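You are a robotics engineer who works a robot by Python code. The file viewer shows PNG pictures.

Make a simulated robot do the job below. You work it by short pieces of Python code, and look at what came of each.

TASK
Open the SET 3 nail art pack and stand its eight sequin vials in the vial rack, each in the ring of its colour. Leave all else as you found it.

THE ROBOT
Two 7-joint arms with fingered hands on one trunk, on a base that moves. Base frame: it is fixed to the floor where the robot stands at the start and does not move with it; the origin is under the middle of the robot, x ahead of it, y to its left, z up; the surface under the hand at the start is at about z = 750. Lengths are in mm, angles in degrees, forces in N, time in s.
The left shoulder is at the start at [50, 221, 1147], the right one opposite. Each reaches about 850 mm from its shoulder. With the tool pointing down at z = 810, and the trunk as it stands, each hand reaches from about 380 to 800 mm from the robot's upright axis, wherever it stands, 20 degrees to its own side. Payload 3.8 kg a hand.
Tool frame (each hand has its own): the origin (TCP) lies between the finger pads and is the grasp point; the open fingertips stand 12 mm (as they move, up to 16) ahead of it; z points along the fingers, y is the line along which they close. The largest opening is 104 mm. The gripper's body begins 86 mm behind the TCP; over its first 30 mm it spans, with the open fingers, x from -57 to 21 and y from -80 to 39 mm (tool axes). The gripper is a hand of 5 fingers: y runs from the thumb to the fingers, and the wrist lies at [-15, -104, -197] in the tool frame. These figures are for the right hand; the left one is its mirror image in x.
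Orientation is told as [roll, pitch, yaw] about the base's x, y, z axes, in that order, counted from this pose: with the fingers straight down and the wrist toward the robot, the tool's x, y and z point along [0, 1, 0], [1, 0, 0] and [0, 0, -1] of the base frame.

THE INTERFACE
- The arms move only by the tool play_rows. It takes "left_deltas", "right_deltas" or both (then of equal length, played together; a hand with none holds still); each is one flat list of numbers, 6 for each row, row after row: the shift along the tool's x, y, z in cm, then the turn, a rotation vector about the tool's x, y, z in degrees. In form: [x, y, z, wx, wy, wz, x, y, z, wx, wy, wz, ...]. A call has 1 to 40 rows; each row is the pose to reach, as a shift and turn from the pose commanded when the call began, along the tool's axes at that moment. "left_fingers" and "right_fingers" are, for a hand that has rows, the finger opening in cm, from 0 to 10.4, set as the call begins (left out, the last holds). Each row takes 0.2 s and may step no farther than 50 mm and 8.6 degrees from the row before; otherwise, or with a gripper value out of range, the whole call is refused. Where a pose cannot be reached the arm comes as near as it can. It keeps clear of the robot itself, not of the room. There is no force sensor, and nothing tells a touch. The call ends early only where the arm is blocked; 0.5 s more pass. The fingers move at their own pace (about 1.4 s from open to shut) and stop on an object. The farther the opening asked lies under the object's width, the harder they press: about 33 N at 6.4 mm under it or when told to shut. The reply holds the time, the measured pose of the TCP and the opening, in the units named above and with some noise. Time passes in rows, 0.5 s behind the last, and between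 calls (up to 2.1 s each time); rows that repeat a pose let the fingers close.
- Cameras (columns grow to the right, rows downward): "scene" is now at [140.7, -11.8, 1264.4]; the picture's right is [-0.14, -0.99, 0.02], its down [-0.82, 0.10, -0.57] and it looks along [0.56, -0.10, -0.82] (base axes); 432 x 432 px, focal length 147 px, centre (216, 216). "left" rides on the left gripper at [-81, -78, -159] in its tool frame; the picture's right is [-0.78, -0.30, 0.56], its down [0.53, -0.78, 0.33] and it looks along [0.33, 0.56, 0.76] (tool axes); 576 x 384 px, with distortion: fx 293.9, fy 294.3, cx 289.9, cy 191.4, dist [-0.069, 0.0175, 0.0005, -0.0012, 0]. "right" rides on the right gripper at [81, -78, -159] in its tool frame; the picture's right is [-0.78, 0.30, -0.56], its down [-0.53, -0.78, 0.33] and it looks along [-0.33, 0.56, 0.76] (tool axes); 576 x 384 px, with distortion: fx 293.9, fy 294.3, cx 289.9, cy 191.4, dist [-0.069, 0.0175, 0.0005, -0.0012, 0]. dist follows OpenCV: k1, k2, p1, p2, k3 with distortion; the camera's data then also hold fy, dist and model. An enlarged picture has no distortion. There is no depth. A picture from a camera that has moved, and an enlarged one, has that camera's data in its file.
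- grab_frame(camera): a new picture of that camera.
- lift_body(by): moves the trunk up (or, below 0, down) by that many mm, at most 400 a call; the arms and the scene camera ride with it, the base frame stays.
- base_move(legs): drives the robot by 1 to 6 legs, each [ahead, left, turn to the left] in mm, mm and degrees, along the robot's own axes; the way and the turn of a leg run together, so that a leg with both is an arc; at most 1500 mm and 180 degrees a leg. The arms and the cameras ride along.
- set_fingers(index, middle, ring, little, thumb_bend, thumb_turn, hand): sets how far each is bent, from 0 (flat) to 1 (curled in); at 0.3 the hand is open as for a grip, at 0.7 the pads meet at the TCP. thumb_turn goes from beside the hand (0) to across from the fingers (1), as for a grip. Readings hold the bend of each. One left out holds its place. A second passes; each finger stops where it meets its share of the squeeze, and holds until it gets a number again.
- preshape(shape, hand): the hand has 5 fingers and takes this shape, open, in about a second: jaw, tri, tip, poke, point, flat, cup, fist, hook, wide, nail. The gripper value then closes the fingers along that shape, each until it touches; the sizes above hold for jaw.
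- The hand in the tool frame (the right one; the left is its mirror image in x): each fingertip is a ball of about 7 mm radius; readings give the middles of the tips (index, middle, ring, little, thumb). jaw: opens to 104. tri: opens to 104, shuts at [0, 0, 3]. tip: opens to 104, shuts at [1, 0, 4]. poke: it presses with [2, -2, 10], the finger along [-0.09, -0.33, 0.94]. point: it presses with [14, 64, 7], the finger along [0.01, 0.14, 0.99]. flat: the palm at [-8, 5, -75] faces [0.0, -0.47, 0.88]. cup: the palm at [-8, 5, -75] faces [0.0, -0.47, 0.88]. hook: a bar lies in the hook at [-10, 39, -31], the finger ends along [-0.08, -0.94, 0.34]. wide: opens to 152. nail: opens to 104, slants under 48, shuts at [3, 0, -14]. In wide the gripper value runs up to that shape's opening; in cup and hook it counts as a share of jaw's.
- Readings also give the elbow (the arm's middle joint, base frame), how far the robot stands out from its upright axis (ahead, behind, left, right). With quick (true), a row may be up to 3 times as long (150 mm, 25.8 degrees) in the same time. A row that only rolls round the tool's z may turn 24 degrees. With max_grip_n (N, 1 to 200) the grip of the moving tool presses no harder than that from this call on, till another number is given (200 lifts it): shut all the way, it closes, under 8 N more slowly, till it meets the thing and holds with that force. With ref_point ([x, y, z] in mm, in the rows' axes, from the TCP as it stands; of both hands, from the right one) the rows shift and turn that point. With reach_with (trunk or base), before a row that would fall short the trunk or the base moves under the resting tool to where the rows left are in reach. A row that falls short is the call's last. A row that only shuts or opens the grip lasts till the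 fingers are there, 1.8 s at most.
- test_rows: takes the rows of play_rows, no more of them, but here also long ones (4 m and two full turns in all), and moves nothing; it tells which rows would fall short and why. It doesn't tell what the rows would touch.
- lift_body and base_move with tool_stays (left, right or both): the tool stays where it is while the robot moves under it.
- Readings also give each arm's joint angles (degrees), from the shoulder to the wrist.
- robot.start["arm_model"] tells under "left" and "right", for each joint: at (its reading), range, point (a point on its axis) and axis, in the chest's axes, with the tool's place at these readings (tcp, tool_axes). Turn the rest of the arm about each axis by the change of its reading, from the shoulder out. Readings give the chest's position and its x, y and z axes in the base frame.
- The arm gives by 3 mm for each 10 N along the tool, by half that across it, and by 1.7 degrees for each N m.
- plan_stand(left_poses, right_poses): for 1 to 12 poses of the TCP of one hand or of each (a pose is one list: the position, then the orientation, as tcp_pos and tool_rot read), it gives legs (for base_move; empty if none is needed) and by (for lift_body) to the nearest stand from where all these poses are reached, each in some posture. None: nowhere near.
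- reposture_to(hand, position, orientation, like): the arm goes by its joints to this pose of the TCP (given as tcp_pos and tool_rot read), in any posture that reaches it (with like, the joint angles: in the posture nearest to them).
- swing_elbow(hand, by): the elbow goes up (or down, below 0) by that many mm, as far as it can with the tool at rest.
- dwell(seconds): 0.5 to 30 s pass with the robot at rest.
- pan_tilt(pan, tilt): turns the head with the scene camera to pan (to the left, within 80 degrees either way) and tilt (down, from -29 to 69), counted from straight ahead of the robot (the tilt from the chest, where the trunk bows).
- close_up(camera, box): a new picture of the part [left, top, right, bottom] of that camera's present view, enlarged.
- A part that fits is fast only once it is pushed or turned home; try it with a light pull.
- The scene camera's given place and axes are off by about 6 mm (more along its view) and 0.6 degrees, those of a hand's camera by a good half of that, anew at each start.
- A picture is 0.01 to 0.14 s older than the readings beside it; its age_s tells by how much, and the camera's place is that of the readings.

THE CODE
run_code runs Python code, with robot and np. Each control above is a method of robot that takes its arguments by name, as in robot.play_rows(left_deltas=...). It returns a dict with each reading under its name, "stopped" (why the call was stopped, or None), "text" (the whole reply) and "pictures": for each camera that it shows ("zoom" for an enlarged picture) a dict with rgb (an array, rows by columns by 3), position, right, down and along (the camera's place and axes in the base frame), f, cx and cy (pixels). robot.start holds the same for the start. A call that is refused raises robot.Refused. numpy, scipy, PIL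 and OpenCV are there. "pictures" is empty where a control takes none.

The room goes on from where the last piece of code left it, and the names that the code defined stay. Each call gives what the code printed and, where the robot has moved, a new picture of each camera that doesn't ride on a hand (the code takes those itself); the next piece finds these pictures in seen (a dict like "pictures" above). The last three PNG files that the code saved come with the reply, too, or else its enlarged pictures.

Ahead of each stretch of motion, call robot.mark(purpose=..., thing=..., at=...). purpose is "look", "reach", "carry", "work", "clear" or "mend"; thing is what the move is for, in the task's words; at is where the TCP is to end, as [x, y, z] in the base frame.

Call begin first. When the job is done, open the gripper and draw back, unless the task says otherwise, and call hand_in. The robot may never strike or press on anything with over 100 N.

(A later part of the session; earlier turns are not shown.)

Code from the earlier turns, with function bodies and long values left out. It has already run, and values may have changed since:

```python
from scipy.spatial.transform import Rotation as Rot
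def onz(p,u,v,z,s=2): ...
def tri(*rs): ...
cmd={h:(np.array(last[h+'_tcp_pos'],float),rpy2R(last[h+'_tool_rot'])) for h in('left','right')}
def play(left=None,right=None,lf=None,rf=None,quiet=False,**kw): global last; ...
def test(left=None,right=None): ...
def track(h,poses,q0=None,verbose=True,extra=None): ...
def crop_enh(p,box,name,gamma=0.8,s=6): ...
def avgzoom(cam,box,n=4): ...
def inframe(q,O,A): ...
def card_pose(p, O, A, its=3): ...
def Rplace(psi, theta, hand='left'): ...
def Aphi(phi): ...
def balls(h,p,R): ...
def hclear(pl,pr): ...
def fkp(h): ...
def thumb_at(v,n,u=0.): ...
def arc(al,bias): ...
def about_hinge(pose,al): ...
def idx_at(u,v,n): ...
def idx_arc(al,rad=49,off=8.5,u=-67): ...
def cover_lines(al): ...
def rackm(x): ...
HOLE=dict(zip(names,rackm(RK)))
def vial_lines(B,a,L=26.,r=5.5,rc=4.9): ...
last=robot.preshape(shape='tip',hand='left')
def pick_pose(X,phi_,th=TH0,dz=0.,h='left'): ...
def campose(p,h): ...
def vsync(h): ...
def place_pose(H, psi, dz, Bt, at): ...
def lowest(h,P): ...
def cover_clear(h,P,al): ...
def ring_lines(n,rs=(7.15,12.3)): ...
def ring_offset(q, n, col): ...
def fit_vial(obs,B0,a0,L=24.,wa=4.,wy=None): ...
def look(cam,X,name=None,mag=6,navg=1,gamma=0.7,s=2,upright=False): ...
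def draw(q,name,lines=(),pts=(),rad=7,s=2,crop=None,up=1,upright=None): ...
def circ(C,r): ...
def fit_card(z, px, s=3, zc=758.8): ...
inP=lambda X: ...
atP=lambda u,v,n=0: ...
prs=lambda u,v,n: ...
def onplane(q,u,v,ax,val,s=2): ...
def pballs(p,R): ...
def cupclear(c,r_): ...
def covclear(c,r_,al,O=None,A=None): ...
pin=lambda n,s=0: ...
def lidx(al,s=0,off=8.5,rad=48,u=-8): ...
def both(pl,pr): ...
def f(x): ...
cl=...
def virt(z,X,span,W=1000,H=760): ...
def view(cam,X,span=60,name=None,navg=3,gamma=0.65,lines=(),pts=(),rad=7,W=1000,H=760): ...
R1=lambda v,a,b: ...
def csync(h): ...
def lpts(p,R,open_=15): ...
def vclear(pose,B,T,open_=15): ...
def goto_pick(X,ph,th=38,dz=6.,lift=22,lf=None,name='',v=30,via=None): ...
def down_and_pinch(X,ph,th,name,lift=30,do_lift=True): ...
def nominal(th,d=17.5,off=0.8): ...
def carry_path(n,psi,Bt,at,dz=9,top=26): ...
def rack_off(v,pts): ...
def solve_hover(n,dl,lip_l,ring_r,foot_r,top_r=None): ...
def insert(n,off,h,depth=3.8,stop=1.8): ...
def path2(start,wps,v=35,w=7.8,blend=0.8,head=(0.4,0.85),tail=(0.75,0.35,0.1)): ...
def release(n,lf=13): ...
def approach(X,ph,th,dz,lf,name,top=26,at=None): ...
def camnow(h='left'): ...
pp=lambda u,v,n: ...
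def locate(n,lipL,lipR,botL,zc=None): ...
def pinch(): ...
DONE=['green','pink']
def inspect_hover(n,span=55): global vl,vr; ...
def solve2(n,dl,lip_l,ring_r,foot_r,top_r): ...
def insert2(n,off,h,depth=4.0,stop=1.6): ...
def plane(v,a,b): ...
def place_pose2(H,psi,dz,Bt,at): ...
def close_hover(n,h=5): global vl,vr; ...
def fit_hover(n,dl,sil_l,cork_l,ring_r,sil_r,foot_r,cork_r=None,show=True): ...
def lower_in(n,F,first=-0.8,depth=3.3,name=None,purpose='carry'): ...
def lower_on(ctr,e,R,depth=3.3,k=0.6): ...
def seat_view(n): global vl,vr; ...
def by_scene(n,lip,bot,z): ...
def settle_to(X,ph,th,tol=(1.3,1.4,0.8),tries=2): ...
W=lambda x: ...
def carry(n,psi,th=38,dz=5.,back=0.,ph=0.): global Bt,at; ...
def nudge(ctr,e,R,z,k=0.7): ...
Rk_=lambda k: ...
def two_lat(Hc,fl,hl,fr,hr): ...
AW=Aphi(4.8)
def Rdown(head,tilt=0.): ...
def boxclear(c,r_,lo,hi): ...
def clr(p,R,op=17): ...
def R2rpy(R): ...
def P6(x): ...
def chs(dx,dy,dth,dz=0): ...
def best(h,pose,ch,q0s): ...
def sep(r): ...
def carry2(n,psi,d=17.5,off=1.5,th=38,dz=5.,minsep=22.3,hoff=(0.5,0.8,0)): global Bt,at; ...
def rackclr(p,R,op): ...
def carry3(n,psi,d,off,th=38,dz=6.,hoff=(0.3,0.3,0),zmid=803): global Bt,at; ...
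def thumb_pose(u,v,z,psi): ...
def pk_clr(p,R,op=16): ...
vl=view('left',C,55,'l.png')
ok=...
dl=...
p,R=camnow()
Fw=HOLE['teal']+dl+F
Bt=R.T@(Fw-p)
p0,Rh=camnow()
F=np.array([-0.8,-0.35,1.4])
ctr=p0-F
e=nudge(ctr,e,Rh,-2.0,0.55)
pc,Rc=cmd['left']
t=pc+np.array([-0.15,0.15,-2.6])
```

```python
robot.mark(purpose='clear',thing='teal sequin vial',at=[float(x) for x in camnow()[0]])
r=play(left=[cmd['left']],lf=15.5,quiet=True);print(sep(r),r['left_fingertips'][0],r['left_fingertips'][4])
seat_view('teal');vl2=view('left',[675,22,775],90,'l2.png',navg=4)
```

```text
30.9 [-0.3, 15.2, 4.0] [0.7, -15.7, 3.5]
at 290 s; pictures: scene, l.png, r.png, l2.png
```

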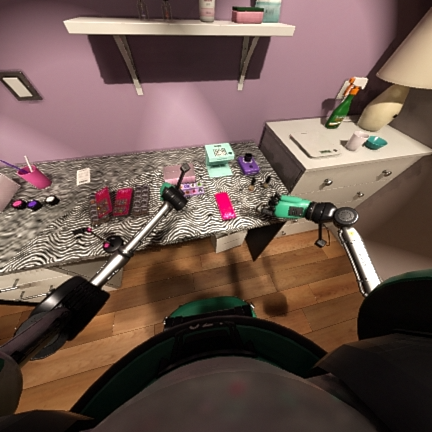

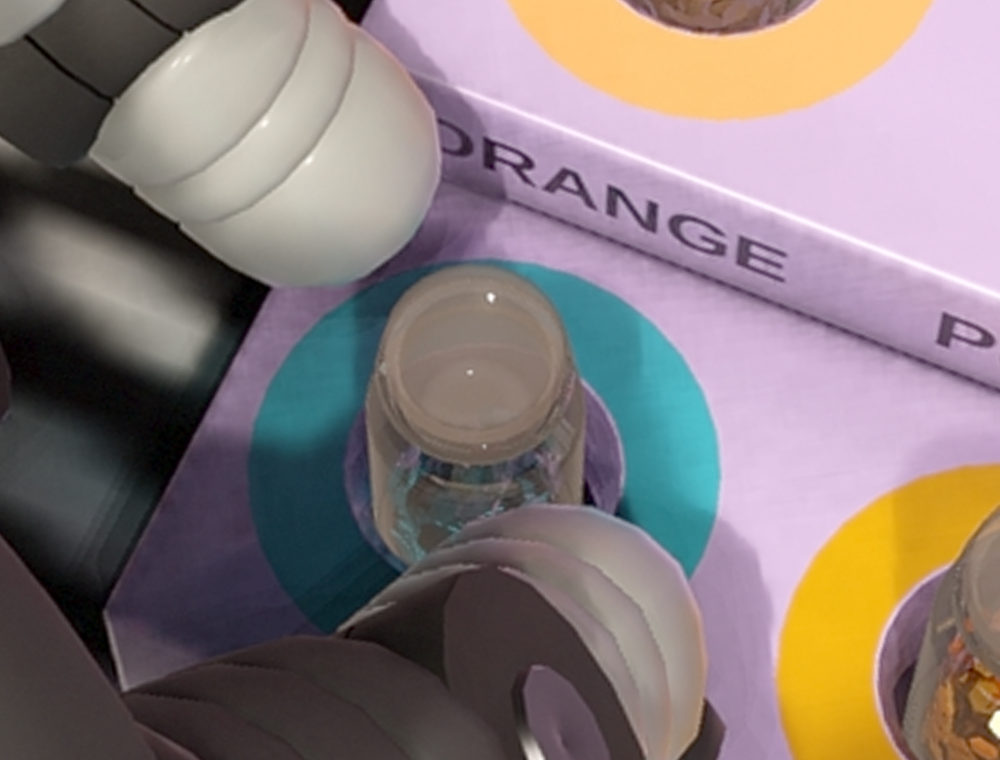

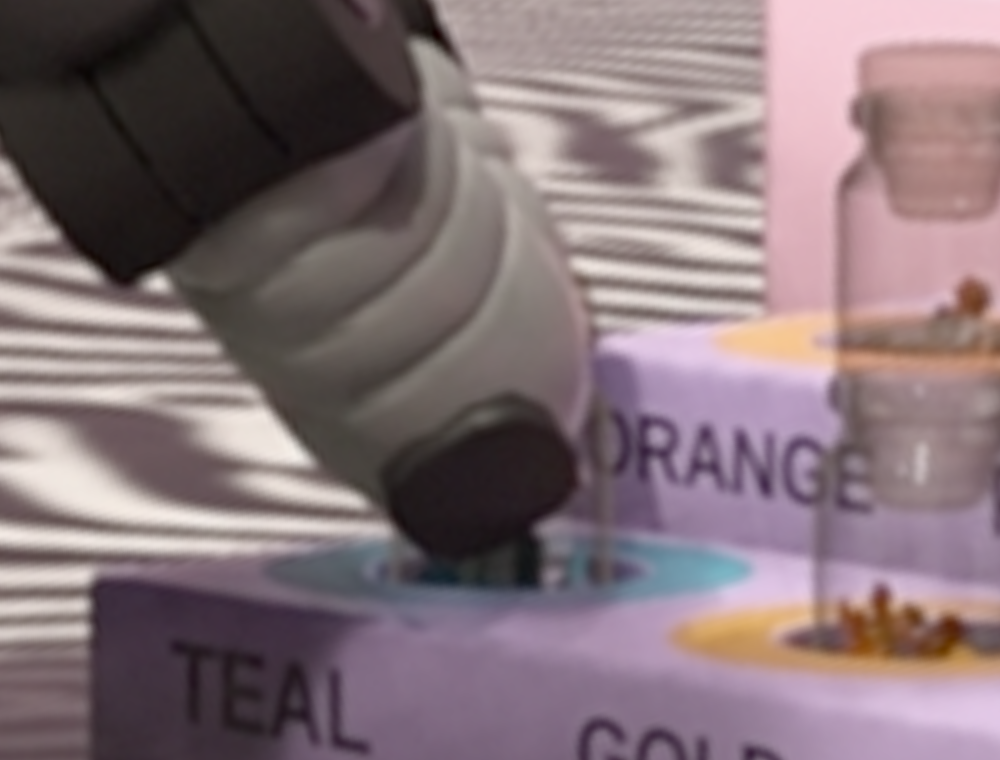

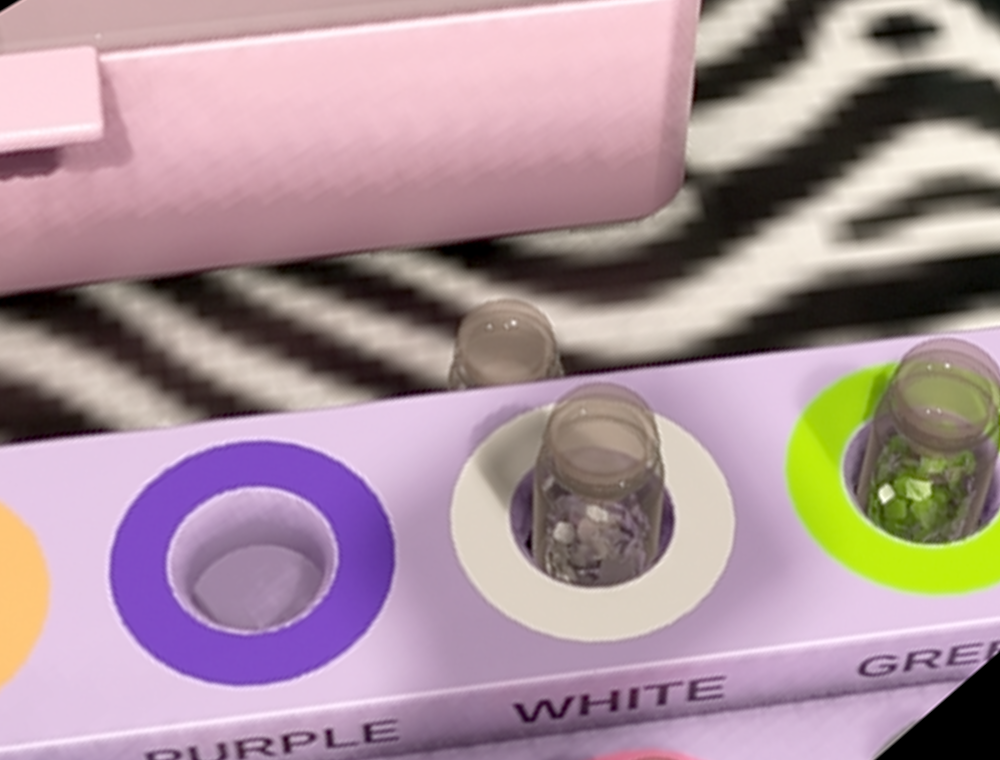

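```python
DONE.append('teal')
dl=rack_off(vl2,[('purple',12.5,[(110,565),(260,440),(396,560),(250,686)]),('white',12.5,[(451,520),(735,520),(595,641)])])
VP=onz(vl2,507,335,772.7,1);W0=onz(vl2,400,399,773.4,1);Wb=onz(vl2,5,446,773.4,1);Wc=onz(vl2,990,328,773.4,1);print(VP.round(1),W0.round(1),np.degrees(np.arctan2(*(Wb-Wc)[1::-1])),((VP-W0)@AW).round(2))
W0=W0+AW[:,1]*((np.array([676.1,14.5,773.4])-W0)@AW[:,1])
p,R=csync('left');Rt=Rdown(4.8,0);T1=np.array([686.5-110,20,818.]);Rm_=Rot.from_matrix([R,Rt]);bk=-Aphi(-35)[:,0]
P1=[(p+bk*1.2+[0,0,2],R),(p+bk*5+[0,0,9],R)]
w=[(p+bk*12+[0,-3,26],Rm_.mean([0.93,0.07]).as_matrix()),(np.array([590,52,820.]),Rm_.mean([0.5,0.5]).as_matrix()),(T1,Rt)]
P=P1+path2(P1[-1],w,v=[20,35,35],w=8.3,blend=1.0,head=(0.7,),tail=(0.7,0.25))
print(len(P));_=track('left',P[::3]+[P[-1]],extra=lambda p,R:rackclr(p,R,17)['vials']);r=test(left=P)
print([clr(T1+[dx,0,0],Rt) for dx in (40,80,110,120)])
```

```text
rack off [ 1.54 -0.5 ] rms 0.15
[681.6  20.9 772.7] [674.6  31.  773.4] 94.5385653052949 [  6.14 -10.71  -0.7 ]
22
[620.  76. 781.] q [ 33.  14. -41.  90. -16. -72. 112.] e 0.0 0.0 elb [193. 270. 897.] wr [451.  67. 927.] cam [547.  31. 956.] (2.5, 3, 'teal')
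[609.  77. 806.] q [ 32.  18. -40.  97. -12. -70. 102.] e 0.0 0.0 elb [186. 290. 898.] wr [438.  85. 950.] cam [527.  34. 978.] (18.7, 0, 'teal')
[602.  67. 812.] q [ 34.  27. -43. 100.   2. -58.  83.] e 0.0 0.0 elb [189. 334. 915.] wr [438. 121. 954.] cam [500.  38. 975.] (24.1, 0, 'teal')
[595.  58. 817.] q [ 42.  35. -50.  99.  23. -46.  60.] e 0.0 0.0 elb [207. 369. 949.] wr [454. 152. 963.] cam [479.  49. 973.] (33.0, 0, 'teal')
[588.  48. 820.] q [ 54.  39. -61.  93.  51. -38.  28.] e 0.0 0.0 elb [236. 385. 991.] wr [484. 169. 977.] cam [468.  64. 972.] (37.3, 0, 'gold')
[584.  38. 819.] q [ 64.  36. -67.  84.  78. -42. -10.] e 0.0 0.0 elb [ 265.  370. 1016.] wr [523. 168. 990.] cam [469.  78. 971.] (42.9, 0, 'gold')
[579.  27. 818.] q [ 68.  28. -67.  72.  90. -56. -40.] e 0.0 0.0 elb [ 290.  334. 1024.] wr [ 562.  148. 1006.] cam [479.  88. 974.] (47.2, 0, 'pink')
[576.  20. 818.] q [ 71.  22. -67.  64.  92. -66. -54.] e 0.0 0.0 elb [ 306.  304. 1032.] wr [ 583.  125. 1015.] cam [489.  91. 977.] (51.3, 3, 'gold')
[576.  20. 818.] q [ 71.  22. -66.  64.  91. -66. -54.] e 0.0 0.0 elb [ 306.  303. 1030.] wr [ 583.  125. 1015.] cam [489.  91. 977.] (51.3, 3, 'gold')
every row is in reach
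left fingertips at the last pose, as now bent (base frame): [[577.0, 6.0, 816.0], [585.0, 26.0, 868.0], [601.0, 31.0, 876.0], [613.0, 33.0, 882.0], [575.0, 37.0, 817.0]]
[{'rack': (41.8, 3), 'box': (84.9, 9), 'latch': (79.2, 3), 'vials': (26.9, 3)}, {'rack': (32.1, 3), 'box': (52.1, 3), 'latch': (42.4, 3), 'vials': (17.5, 0)}, {'rack': (33.4, 3), 'box': (27.2, 3), 'latch': (20.8, 3), 'vials': (25.9, 0)}, {'rack': (37.0, 3), 'box': (21.1, 3), 'latch': (17.8, 3), 'vials': (33.0, 0)}]
at 290 s; pictures: scene
```

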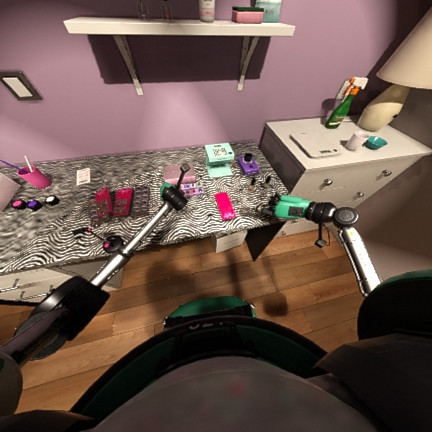

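```python
robot.mark(purpose='mend',thing='purple sequin vial',at=[684.,20.5,773.])
r=play(left=P)
if not r['stopped']:
    r=robot.base_move(legs=[[110,0,0]],tool_stays='right');last=r
    print(r['stopped'],r['robot x, y, heading'],r['left_tcp_pos'],r['left_tool_rot'],r['right_tcp_pos'],r['right_tool_rot'],r['right_joint angles'],r['clock'])
    csync('left');csync('right')
    vl=view('left',[675,25,780],110,'l.png',navg=4);vr=view('right',[680,25,795],110,'r.png',navg=8)
```

```text
t 295.0 stopped None
left [577.3, 22.3, 819.8] [-0.1, -0.2, -85.0] gap 15.2 q [73.6, 22.9, -71.2, 64.4, 95.6, -63.8, -54.2] err [0.8 2.3 1.8] 0.3
None [110.2, 1.5, 0.1] [686.5, 21.9, 818.4] [-0.1, -0.2, -85.0] [467.8, -280.8, 842.4] [-61.7, 0.3, 91.9] [-36.8, 16.3, 32.0, 134.2, -88.3, 58.9, 41.3] 298.1
at 298 s; pictures: scene, l.png, r.png
```

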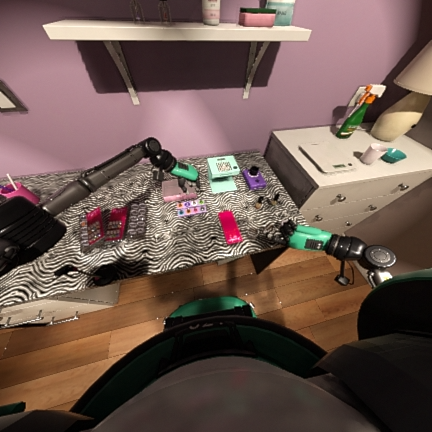

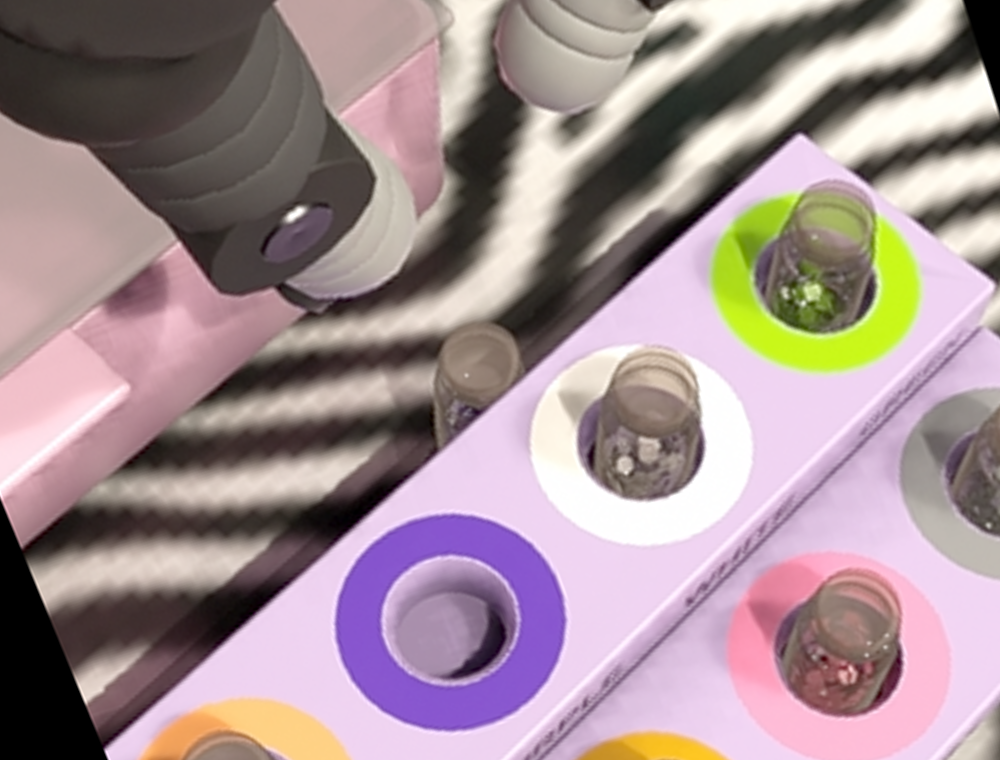

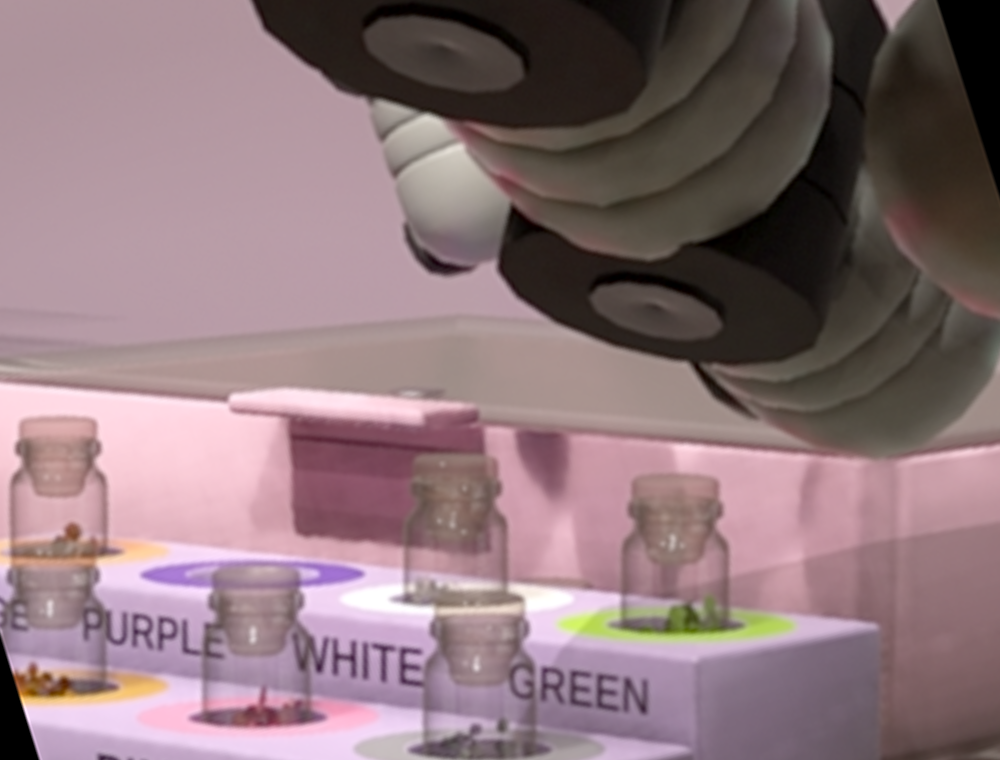

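```python
dl=rack_off(vl,[('purple',12.5,[(336,620),(450,513),(566,620),(450,731)]),('white',12.5,[(531,445),(752,445),(642,545)]),('green',12.5,[(711,280),(921,285),(818,372)])])
VP=onz(vl,480,357,772.7,1);Wa=onz(vl,450,441,773.4,1);Wb=onz(vl,112,747,773.4,1);Wc=onz(vl,800,134,773.4,1)
wh=np.degrees(np.arctan2(*(Wb-Wc)[1::-1]))-90;AW=Aphi(wh);W0=Wa+AW[:,1]*((np.array([676.1,14.5,773.4])-Wa)@AW[:,1]);print(VP.round(1),wh.round(1),((VP-W0)@AW).round(2))
print('latch corner',((onz(vl,130,385,787,1)-W0)@AW).round(1))
p,R=camnow();ft=np.array(last['left_fingertips']);print(ft[[0,4]],((p+ft[[0,4]]@R.T-W0)@AW).round(1),np.round(R2rpy(R),1))
print('thumb tri',((tri(R1(vl,345,228),R1(vr,462,200))[0]-W0)@AW).round(1),tri(R1(vl,345,228),R1(vr,462,200))[1])
for z in (813,815,817): print(z,'index',((onz(vl,566,44,z,1)-W0)@AW).round(1),'dia',np.linalg.norm(onz(vl,497,44,z,1)-onz(vl,635,44,z,1)).round(1))
```

```text
rack off [1.82 0.49] rms 0.18
[681.6  22.3 772.7] 4.7 [ 5.48  7.36 -0.7 ]
latch corner [23.7 41.3 13.6]
[[ -0.3  15.2   4. ]
 [  0.7 -15.7   3.5]] [[ 9.6 -8.7 40.4]
 [10.3 22.2 40.8]] [ -0.   -0.2 -84.8]
thumb tri [ 9.2 21.2 40.2] [1.0, 1.0]
813 index [ 9.  -8.7 39.6] dia 13.8
815 index [ 8.  -7.6 41.6] dia 13.6
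817 index [ 6.9 -6.5 43.6] dia 13.5
at 298 s; pictures: none, as the robot has not moved
```

```python
def tips_w():
    p,R=camnow();ft=np.array(last['left_fingertips']);return (p+ft[[0,4]]@R.T-W0)@AW
m=tips_w().mean(0);pc,Rc=cmd['left'];d=AW@(np.array([9.3,7.4,7.5])-m);print(d.round(1))
robot.mark(purpose='reach',thing='purple sequin vial',at=[float(x) for x in VP+[1.8,0,-1.5]])
play(left=[(pc+d*k,Rc) for k in (0.15,0.5,0.82,0.96,1)],quiet=True)
print(tips_w().round(1),last['left_joint angles'])
vl=view('left',VP+[-3,0,4],70,'l.png',navg=4);vr=view('right',VP+[0,0,8],70,'r.png',navg=8)
```

```text
[ -0.7   0.6 -33.1]
[[ 8.7 -7.   7.8]
 [ 9.3 23.9  8.2]] [70.6, 21.8, -71.1, 61.7, 94.8, -61.6, -57.3]
at 300 s; pictures: scene, l.png, r.png
```

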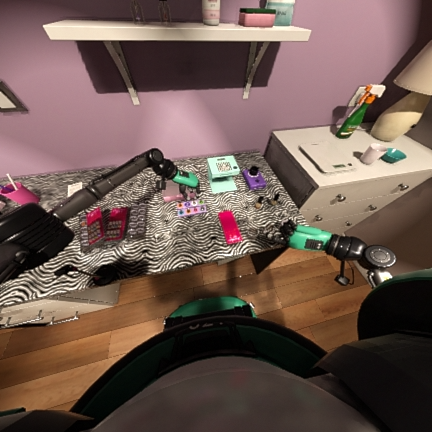

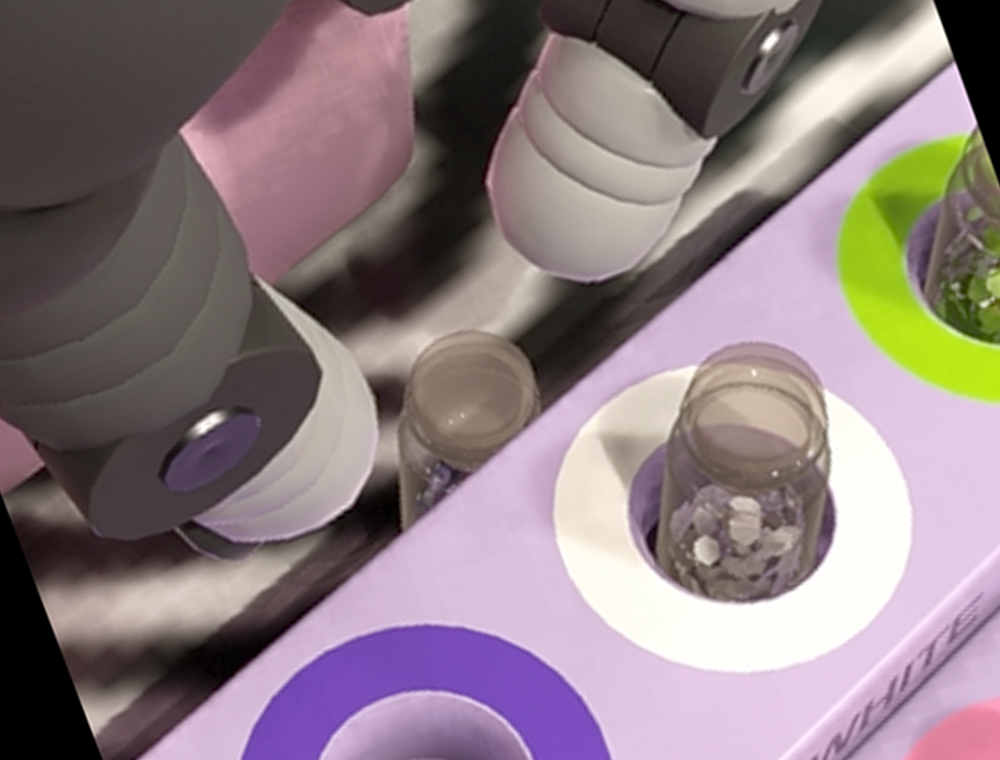

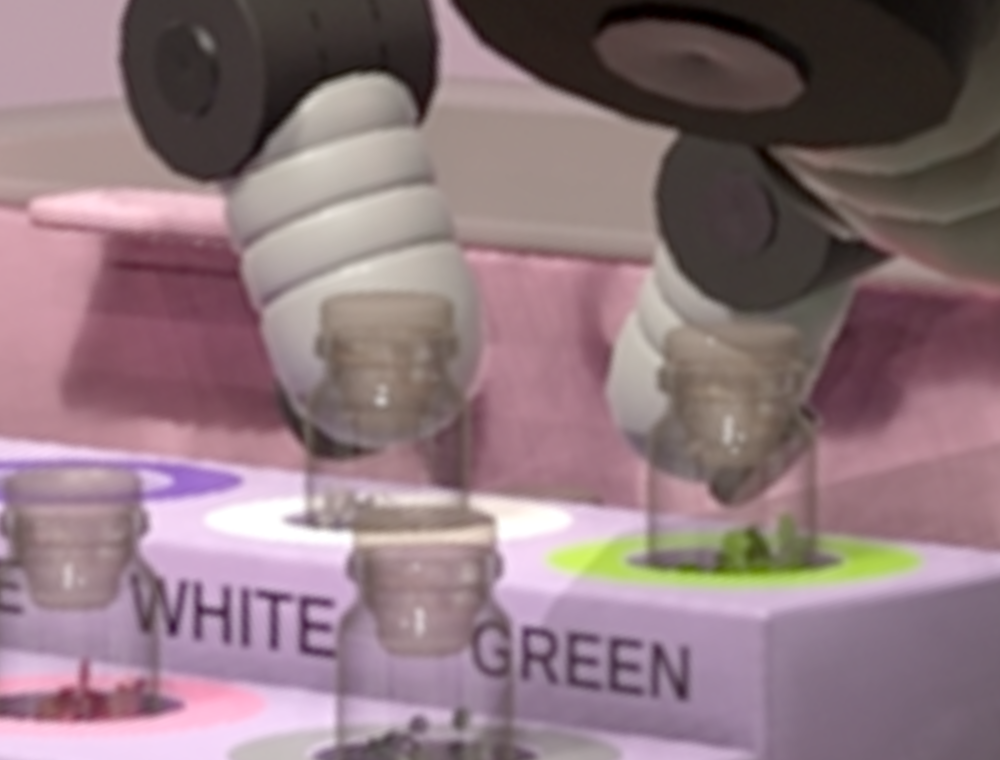

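```python
Wb=onz(vl,152,757,773.4,1);Wc=onz(vl,955,66,773.4,1);wh=np.degrees(np.arctan2(*(Wb-Wc)[1::-1]))-90;AW=Aphi(wh);W0=Wb+AW[:,1]*((np.array([676.1,14.5,773.4])-Wb)@AW[:,1]);print(wh)
for n,a,b in (('index',(585,182),(707,385)),('thumb',(273,440),(375,340)),('cork',(472,379),(545,493)),('white top',(754,392),(386,302))):
    x,e=tri(R1(vl,*a),R1(vr,*b));print(n,((x-W0)@AW).round(1),e)
print(tips_w().round(1))
for z in (781,782): print(z,((onz(vl,585,182,z,1)-W0)@AW).round(1),((onz(vl,273,440,z,1)-W0)@AW).round(1))
print(((onz(vl,472,379,772.7,1)-W0)@AW).round(1))
```

```text
4.725904077507437
index [ 9.6 -7.6  7.2] [0.8, 0.8]
thumb [ 9.3 23.   8. ] [1.2, 1.2]
cork [ 7.7  5.8 -1.4] [1.2, 1.2]
white top [-14.    1.3  14.5] [0.7, 0.7]
[[ 9.3 -7.   7.8]
 [10.  23.9  8.2]]
781 [ 8.7 -6.7  7.6] [ 8.5 23.8  7.6]
782 [ 8.1 -6.1  8.6] [ 8.  24.1  8.6]
[ 6.4  7.1 -0.7]
at 300 s; pictures: none, as the robot has not moved
```

```python
pc,Rc=cmd['left']
play(left=[(pc+AW@np.array(v),Rc) for v in ((0.3,-0.6,-3),(0.2,-1,-8.5),(-0.4,-1,-13),(-1.1,-1,-14.3))],quiet=True)
print(tips_w().round(1),last['left_fingertips'][0],last['left_fingertips'][4])
vl=view('left',VP+[-3,0,0],70,'l.png',navg=4);vr=view('right',VP+[0,0,8],70,'r.png',navg=8)
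```

```text
[[  8.1 -10.   -8.2]
 [  8.8  20.9  -7.8]] [-0.3, 15.2, 4.0] [0.7, -15.7, 3.5]
at 301 s; pictures: scene, l.png, r.png
```

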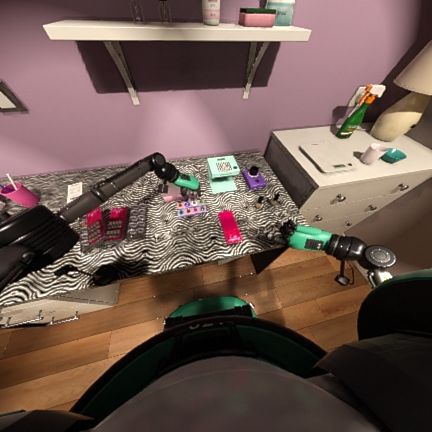

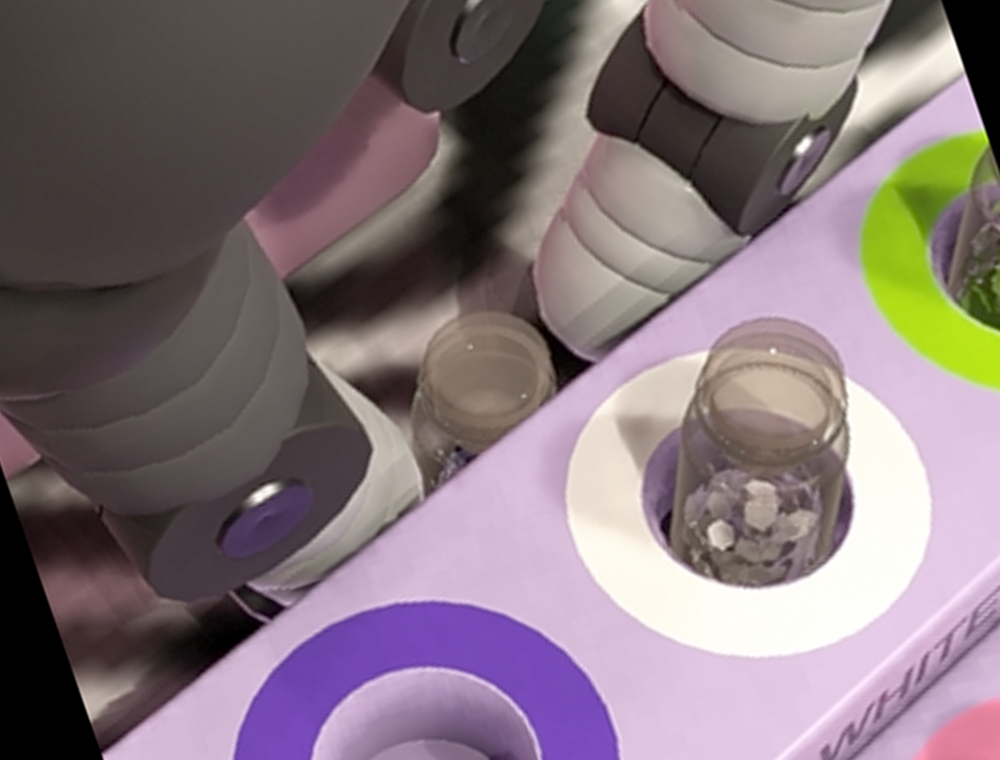

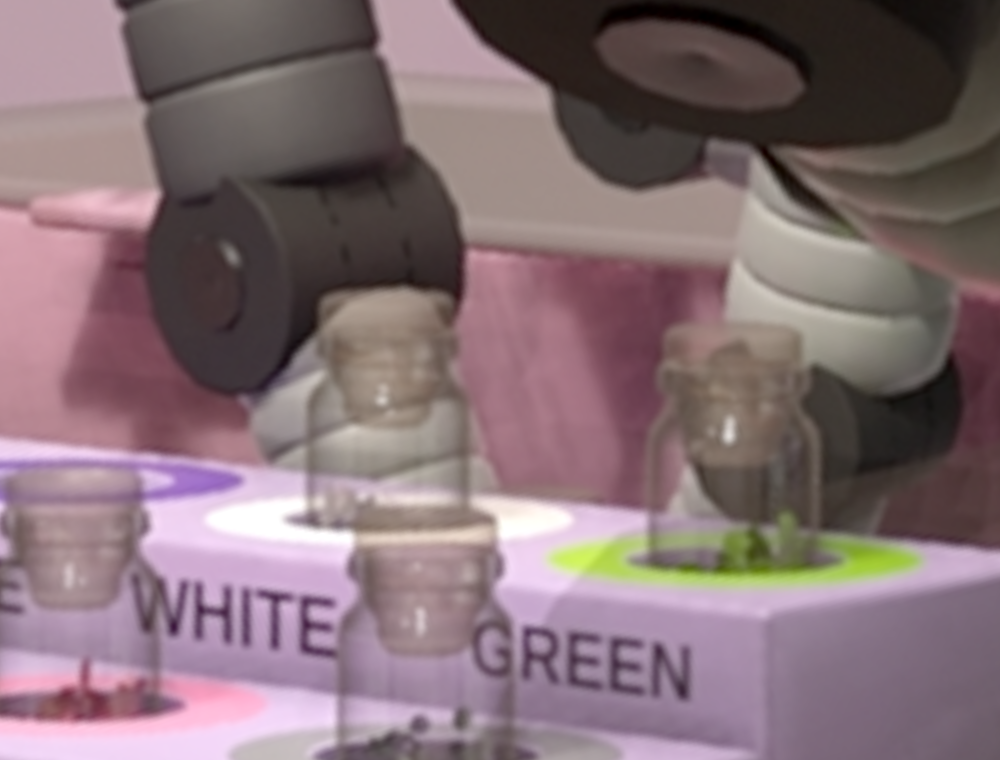

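```python
Wb=onz(vl,105,754,773.4,1);Wc=onz(vl,962,75,773.4,1);wh=np.degrees(np.arctan2(*(Wb-Wc)[1::-1]))-90;AW=Aphi(wh);W0=Wb+AW[:,1]*((np.array([676.1,14.5,773.4])-Wb)@AW[:,1])
for z in (765.6,766.6): print(z,((onz(vl,633,269,z,1)-W0)@AW).round(1),((onz(vl,320,522,z,1)-W0)@AW).round(1))
print('cork',((onz(vl,486,360,772.7,1)-W0)@AW).round(1));print(tips_w().round(1))
```

```text
765.6 [  8.1 -10.1  -7.8] [ 7.6 21.8 -7.8]
766.6 [ 7.6 -9.6 -6.8] [ 7.  22.2 -6.8]
cork [ 6.   7.1 -0.7]
[[  9.1 -10.   -8.2]
 [  9.8  20.9  -7.8]]
at 301 s; pictures: none, as the robot has not moved
```

```python
r=pinch();print(sep(r))
vl0=view('left',VP+[-3,0,0],70,'l0.png',navg=3)
if sep(r)>19:
    pc,Rc=cmd['left'];robot.mark(purpose='carry',thing='purple sequin vial',at=[float(x) for x in HOLE['purple']+[1.8,0.5,18]])
    r=play(left=[(pc+AW@np.array(v),Rc) for v in ((0.8,0,1.5),(2.2,0,6),(3,0,13))],quiet=True);print('lifted',sep(r),r['left_fingertips'][0],r['left_fingertips'][4])
    vl=view('left',VP+[0,0,6],60,'l.png',navg=4);vr=view('right',VP+[0,0,8],60,'r.png',navg=8)
```

```text
gap 5.8 [-1.3, 9.2, 3.6] [-0.3, -11.7, 2.2] 301.4
21.0
lifted 21.5 [-0.4, 10.0, 5.1] [-0.2, -11.5, 4.0]
at 302 s; pictures: scene, l0.png, l.png, r.png
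```

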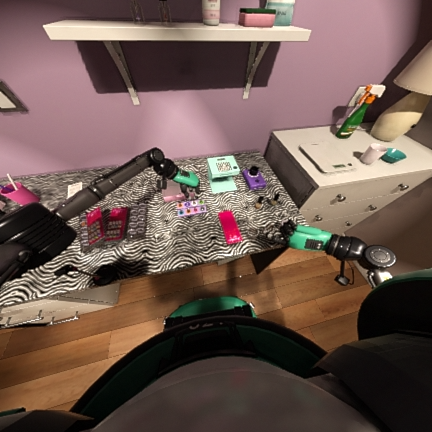

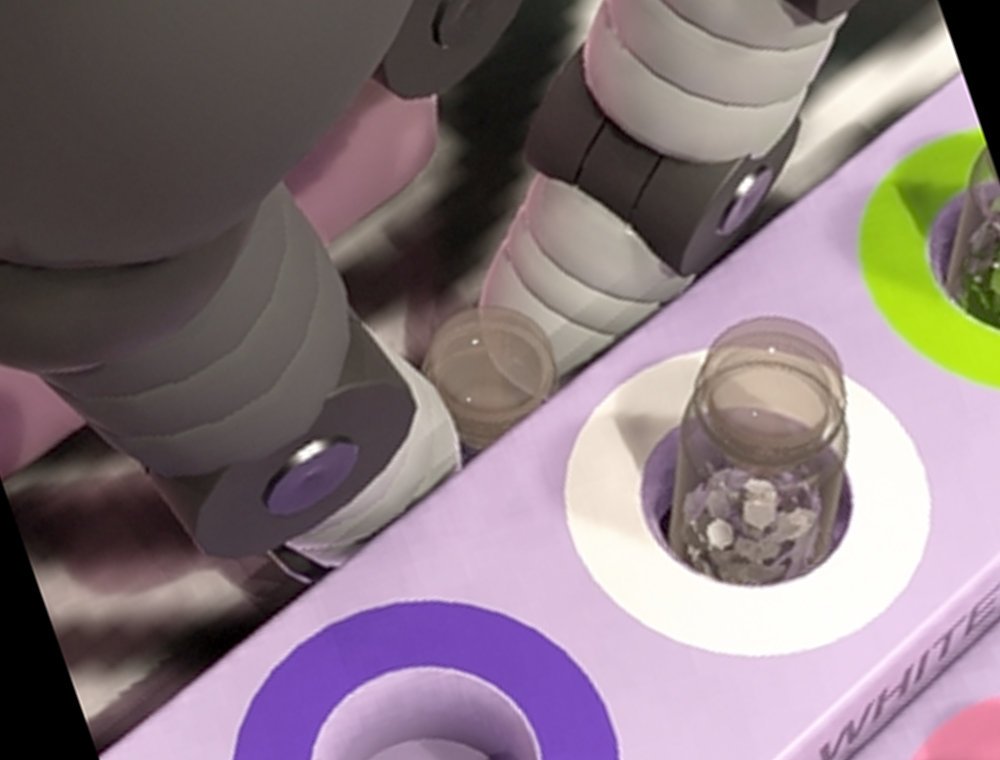

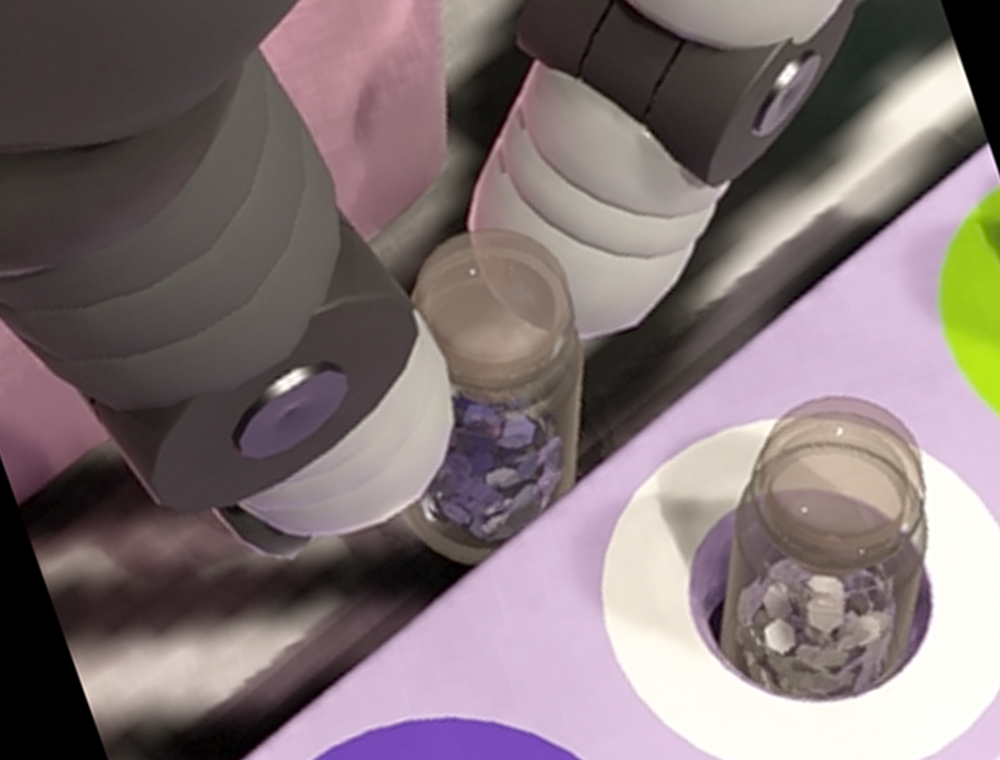

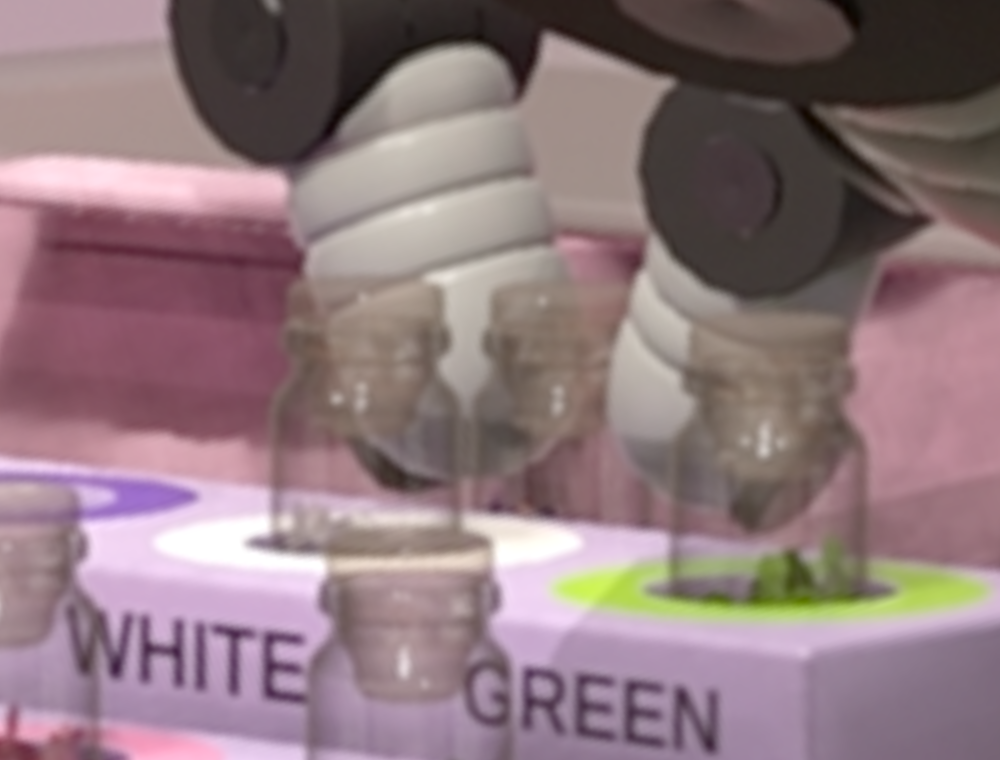

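```python
p,R=camnow();T,e=tri(R1(vl,494,288),R1(vr,568,290));print('top',T,e)
o,d=R1(vl,494,288);T=o+d*((T-o)@d);Fo=onz(vl,487,490,T[2]-23.2,1);print('top',T.round(1),'foot',Fo.round(1))
Bt=R.T@(Fo-p);print('foot in tool',Bt.round(1))
Hp=HOLE['purple']+[1.8,0.3,0]
for yw in (0,15,25,35,45,-25):
    Re=Rot.from_euler('z',yw,degrees=True).as_matrix()@R;pe=Hp+[0,0,-4.5]-Re@Bt
    print(yw,rackclr(pe,Re,7.5),rackclr(pe,Re,16)['vials'],clr(pe,Re,16)['latch'])
```

```text
top [684.3  20.5 785.4] [1.1, 1.1]
top [683.7  21.1 784.8] foot [684.2  21.2 761.6]
foot in tool [-2.7 -0.4 23.4]
0 {'back': (6.4, 3), 'front': (21.9, 3), 'vials': (2.5, 3, 'orange')} (-0.8, 3, 'orange') (27.9, 3)
15 {'back': (6.4, 3), 'front': (20.2, 3), 'vials': (2.2, 3, 'orange')} (-1.0, 3, 'orange') (24.8, 0)
25 {'back': (6.4, 3), 'front': (19.2, 3), 'vials': (3.0, 3, 'orange')} (0.3, 3, 'orange') (22.0, 0)
35 {'back': (6.4, 3), 'front': (18.4, 3), 'vials': (4.4, 3, 'orange')} (2.4, 3, 'orange') (19.0, 0)
45 {'back': (6.4, 3), 'front': (17.6, 3), 'vials': (6.2, 3, 'orange')} (4.9, 3, 'orange') (16.0, 0)
-25 {'back': (6.4, 3), 'front': (19.8, 0), 'vials': (4.7, 0, 'white')} (2.2, 0, 'white') (20.1, 4)
at 302 s; pictures: none, as the robot has not moved
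```

```python
p,R=csync('left');Re=Rot.from_euler('z',40,degrees=True).as_matrix()@R;pe=Hp+[0,0,4.5]-Re@Bt;Rm_=Rot.from_matrix([R,Re])
w=[(p+[0,2,21],Rm_.mean([0.85,0.15]).as_matrix()),(np.array([*(0.45*p[:2]+0.55*pe[:2]),pe[2]+8])+[3,3,0],Rm_.mean([0.4,0.6]).as_matrix()),(pe+[0,0,5],Rm_.mean([0.03,0.97]).as_matrix()),pe]
P=path2((p,R),w,v=[11,14,12,5],w=7,blend=0.7)
cl=[]
for x in P:
    B=x[0]+x[1]@Bt;b=(B-W0)@AW;cl.append((b.round(1),rackclr(*x,8)['vials'],clr(*x,8)['latch']));print(cl[-1])
ok=all((b[0]>6.5 or b[2]>2.5) and v[0]>3 and l[0]>3 for b,v,l in cl);print(ok)
if ok:
    r=play(left=P);print(sep(r));close_hover('purple')
```

```text
Traceback (most recent call last):
  File "code237", line 3, in <module>
    P=path2((p,R),w,v=[11,14,12,5],w=7,blend=0.7)
  File "code125", line 9, in path2
    L=[max(np.linalg.norm(P[i+1][0]-P[i][0])/(v[i] if np.ndim(v) else v),ang(P[i][1],P[i+1][1])/w,1e-6) for i in range(len(P)-1)]
                                                                         ~~~^^^^^^^^^^^^^^^^^^^
  File "code6", line 12, in ang
    def ang(Ra,Rb): return np.degrees(Rot.from_matrix(Ra.T@Rb).magnitude())
                                                      ~~~~^~~
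ValueError: matmul: Input operand 1 does not have enough dimensions (has 0, gufunc core with signature (n?,k),(k,m?)->(n?,m?) requires 1)
at 302 s; pictures: none, as the robot has not moved
```

```python
w[-1]=(pe,Re)
P=path2((p,R),w,v=[11,14,12,5],w=7,blend=0.7)
cl=[]
for x in P:
    B=x[0]+x[1]@Bt;b=(B-W0)@AW;cl.append((b.round(1),rackclr(*x,8)['vials'],clr(*x,8)['latch']));print(cl[-1])
ok=all((b[0]>6.5 or b[2]>2.5) and v[0]>3 and l[0]>3 for b,v,l in cl);print(ok)
if ok:
    r=play(left=P);print(sep(r));close_hover('purple')
```

```text
(array([ 9.7,  6.4, -7.8]), (14.3, 0, 'white'), (5.1, 3))
(array([9.7, 7.1, 0.6]), (15.0, 0, 'white'), (7.1, 3))
(array([8.8, 9.2, 8. ]), (17.1, 0, 'white'), (11.3, 3))
(array([ 5.9, 13.7, 10.5]), (16.8, 0, 'white'), (15.6, 3))
(array([ 2.5, 18.9, 11.6]), (16.7, 0, 'white'), (19.5, 0))
(array([-1.7, 23.7, 11.9]), (16.6, 0, 'white'), (19.0, 0))
(array([-7.3, 27.7, 10.9]), (14.7, 3, 'orange'), (20.6, 0))
(array([-12.1,  31. ,   9.1]), (11.3, 3, 'orange'), (22.9, 0))
(array([-13.7,  32. ,   6.6]), (9.4, 3, 'orange'), (23.0, 0))
(array([-13.7,  32. ,   5. ]), (8.6, 3, 'orange'), (22.3, 0))
(array([-13.7,  32. ,   4.5]), (8.4, 3, 'orange'), (22.1, 0))
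True
t 305.1 stopped None
left [661.1, 46.9, 799.8] [-0.1, -0.5, -44.9] gap 3.4 q [68.7, 37.8, -76.5, 92.9, 60.2, -49.1, 11.0] err [ 0.1  0.  -1.5] 0.3
21.1
model foot [2.6 0.8 3.3]
at 305 s; pictures: scene, l.png, r.png
```

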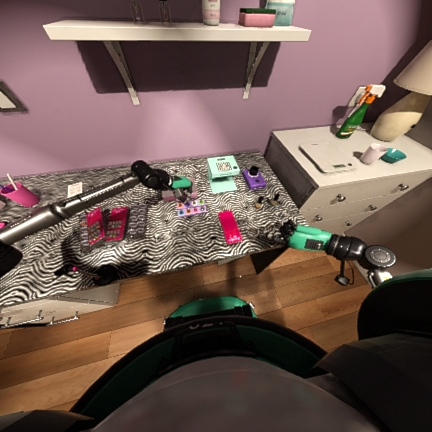

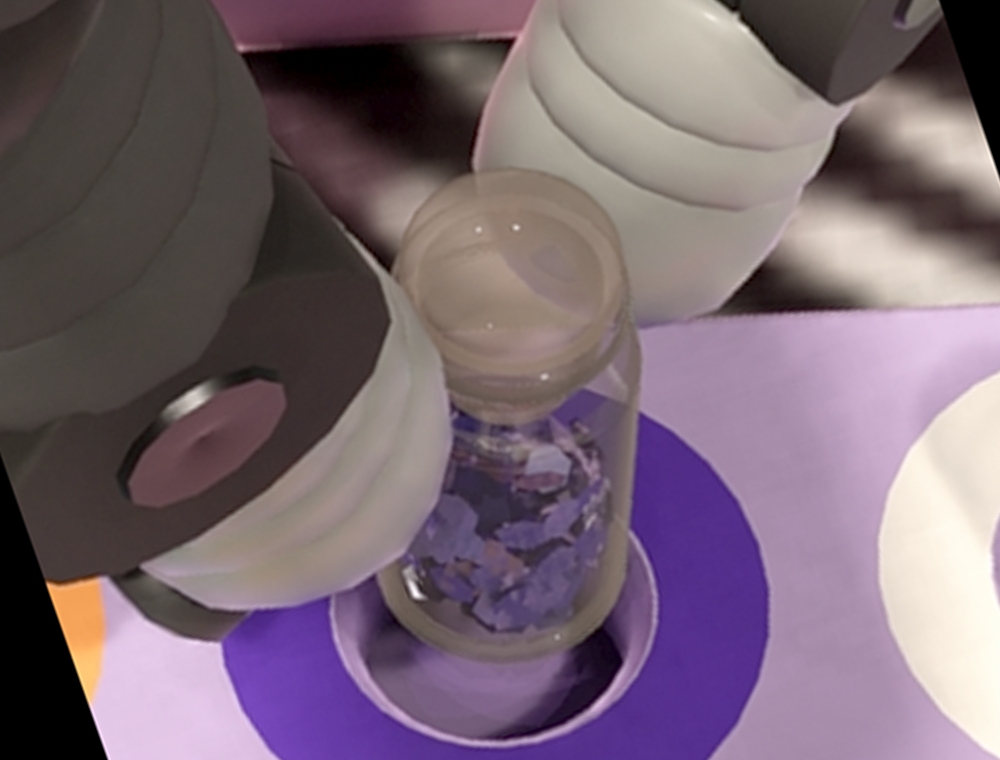

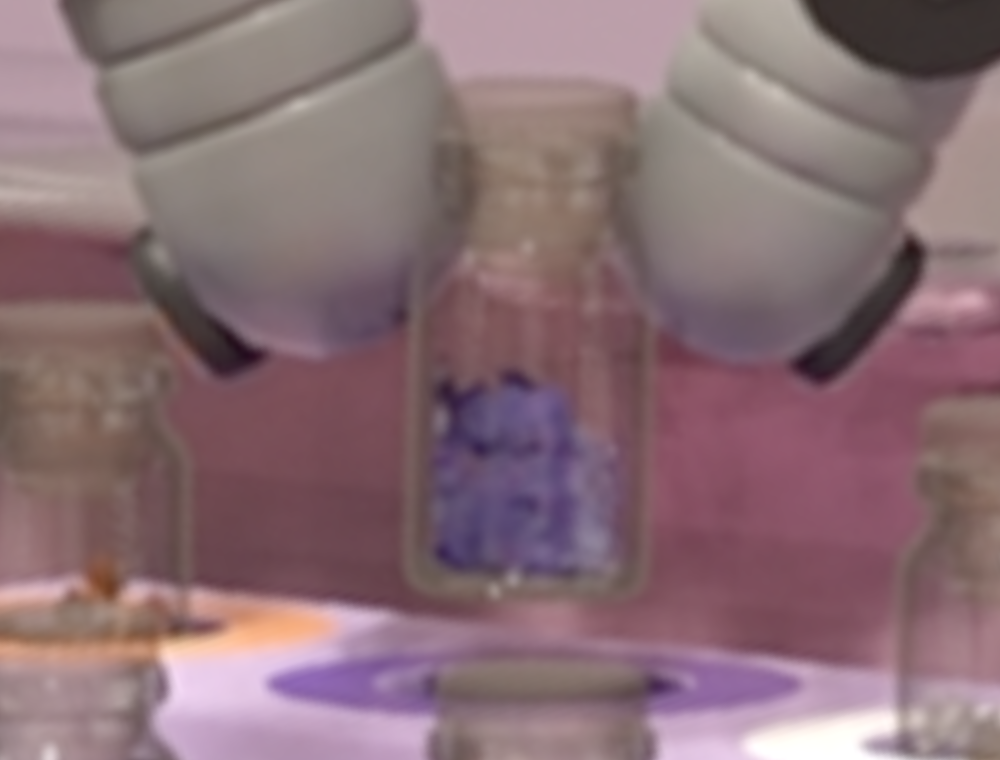

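```python
F=two_lat(HOLE['purple']+[1.8,0.3,0],(503,563),(494,614),(525.5,584),(535,683))
p,R=camnow();Bt=np.array([-2.7,-0.4,23.4]);print(vl['right'],vr['right'])
# height from the side view; sideways offset from the steep left view at that height
h=(683-584)/(vr['f']/np.linalg.norm(Hp-vr['position']));Fl=onz(vl,503,563,773.4+h,1)-onz(vl,494,614,773.4,1);print(h,Fl.round(2))
```

```text
foot [-0.96 -0.42] height [5.5 4.7]
[ 0.01329163 -0.99991166  0.        ] [ 0.74544451 -0.66656769  0.        ]
4.5598355900213114 [-0.12 -0.4   4.56]
at 305 s; pictures: none, as the robot has not moved
```

```python
p0,Rh=camnow();F=np.array([-0.45,-0.4,4.6]);ctr=p0-F;e=F.copy();pc,Rc=cmd['left'];t=pc+[0.3,0.3,-5.6]
play(left=[(pc+(t-pc)*[1,1,k],Rc) for k in (0.4,0.85,1)],quiet=True)
p,R2=camnow();print((p+(R2-Rh)@Bt-ctr).round(2));seat_view('purple')
```

```text
[-0.68 -1.1  -0.74]
at 306 s; pictures: scene, l.png, r.png
```

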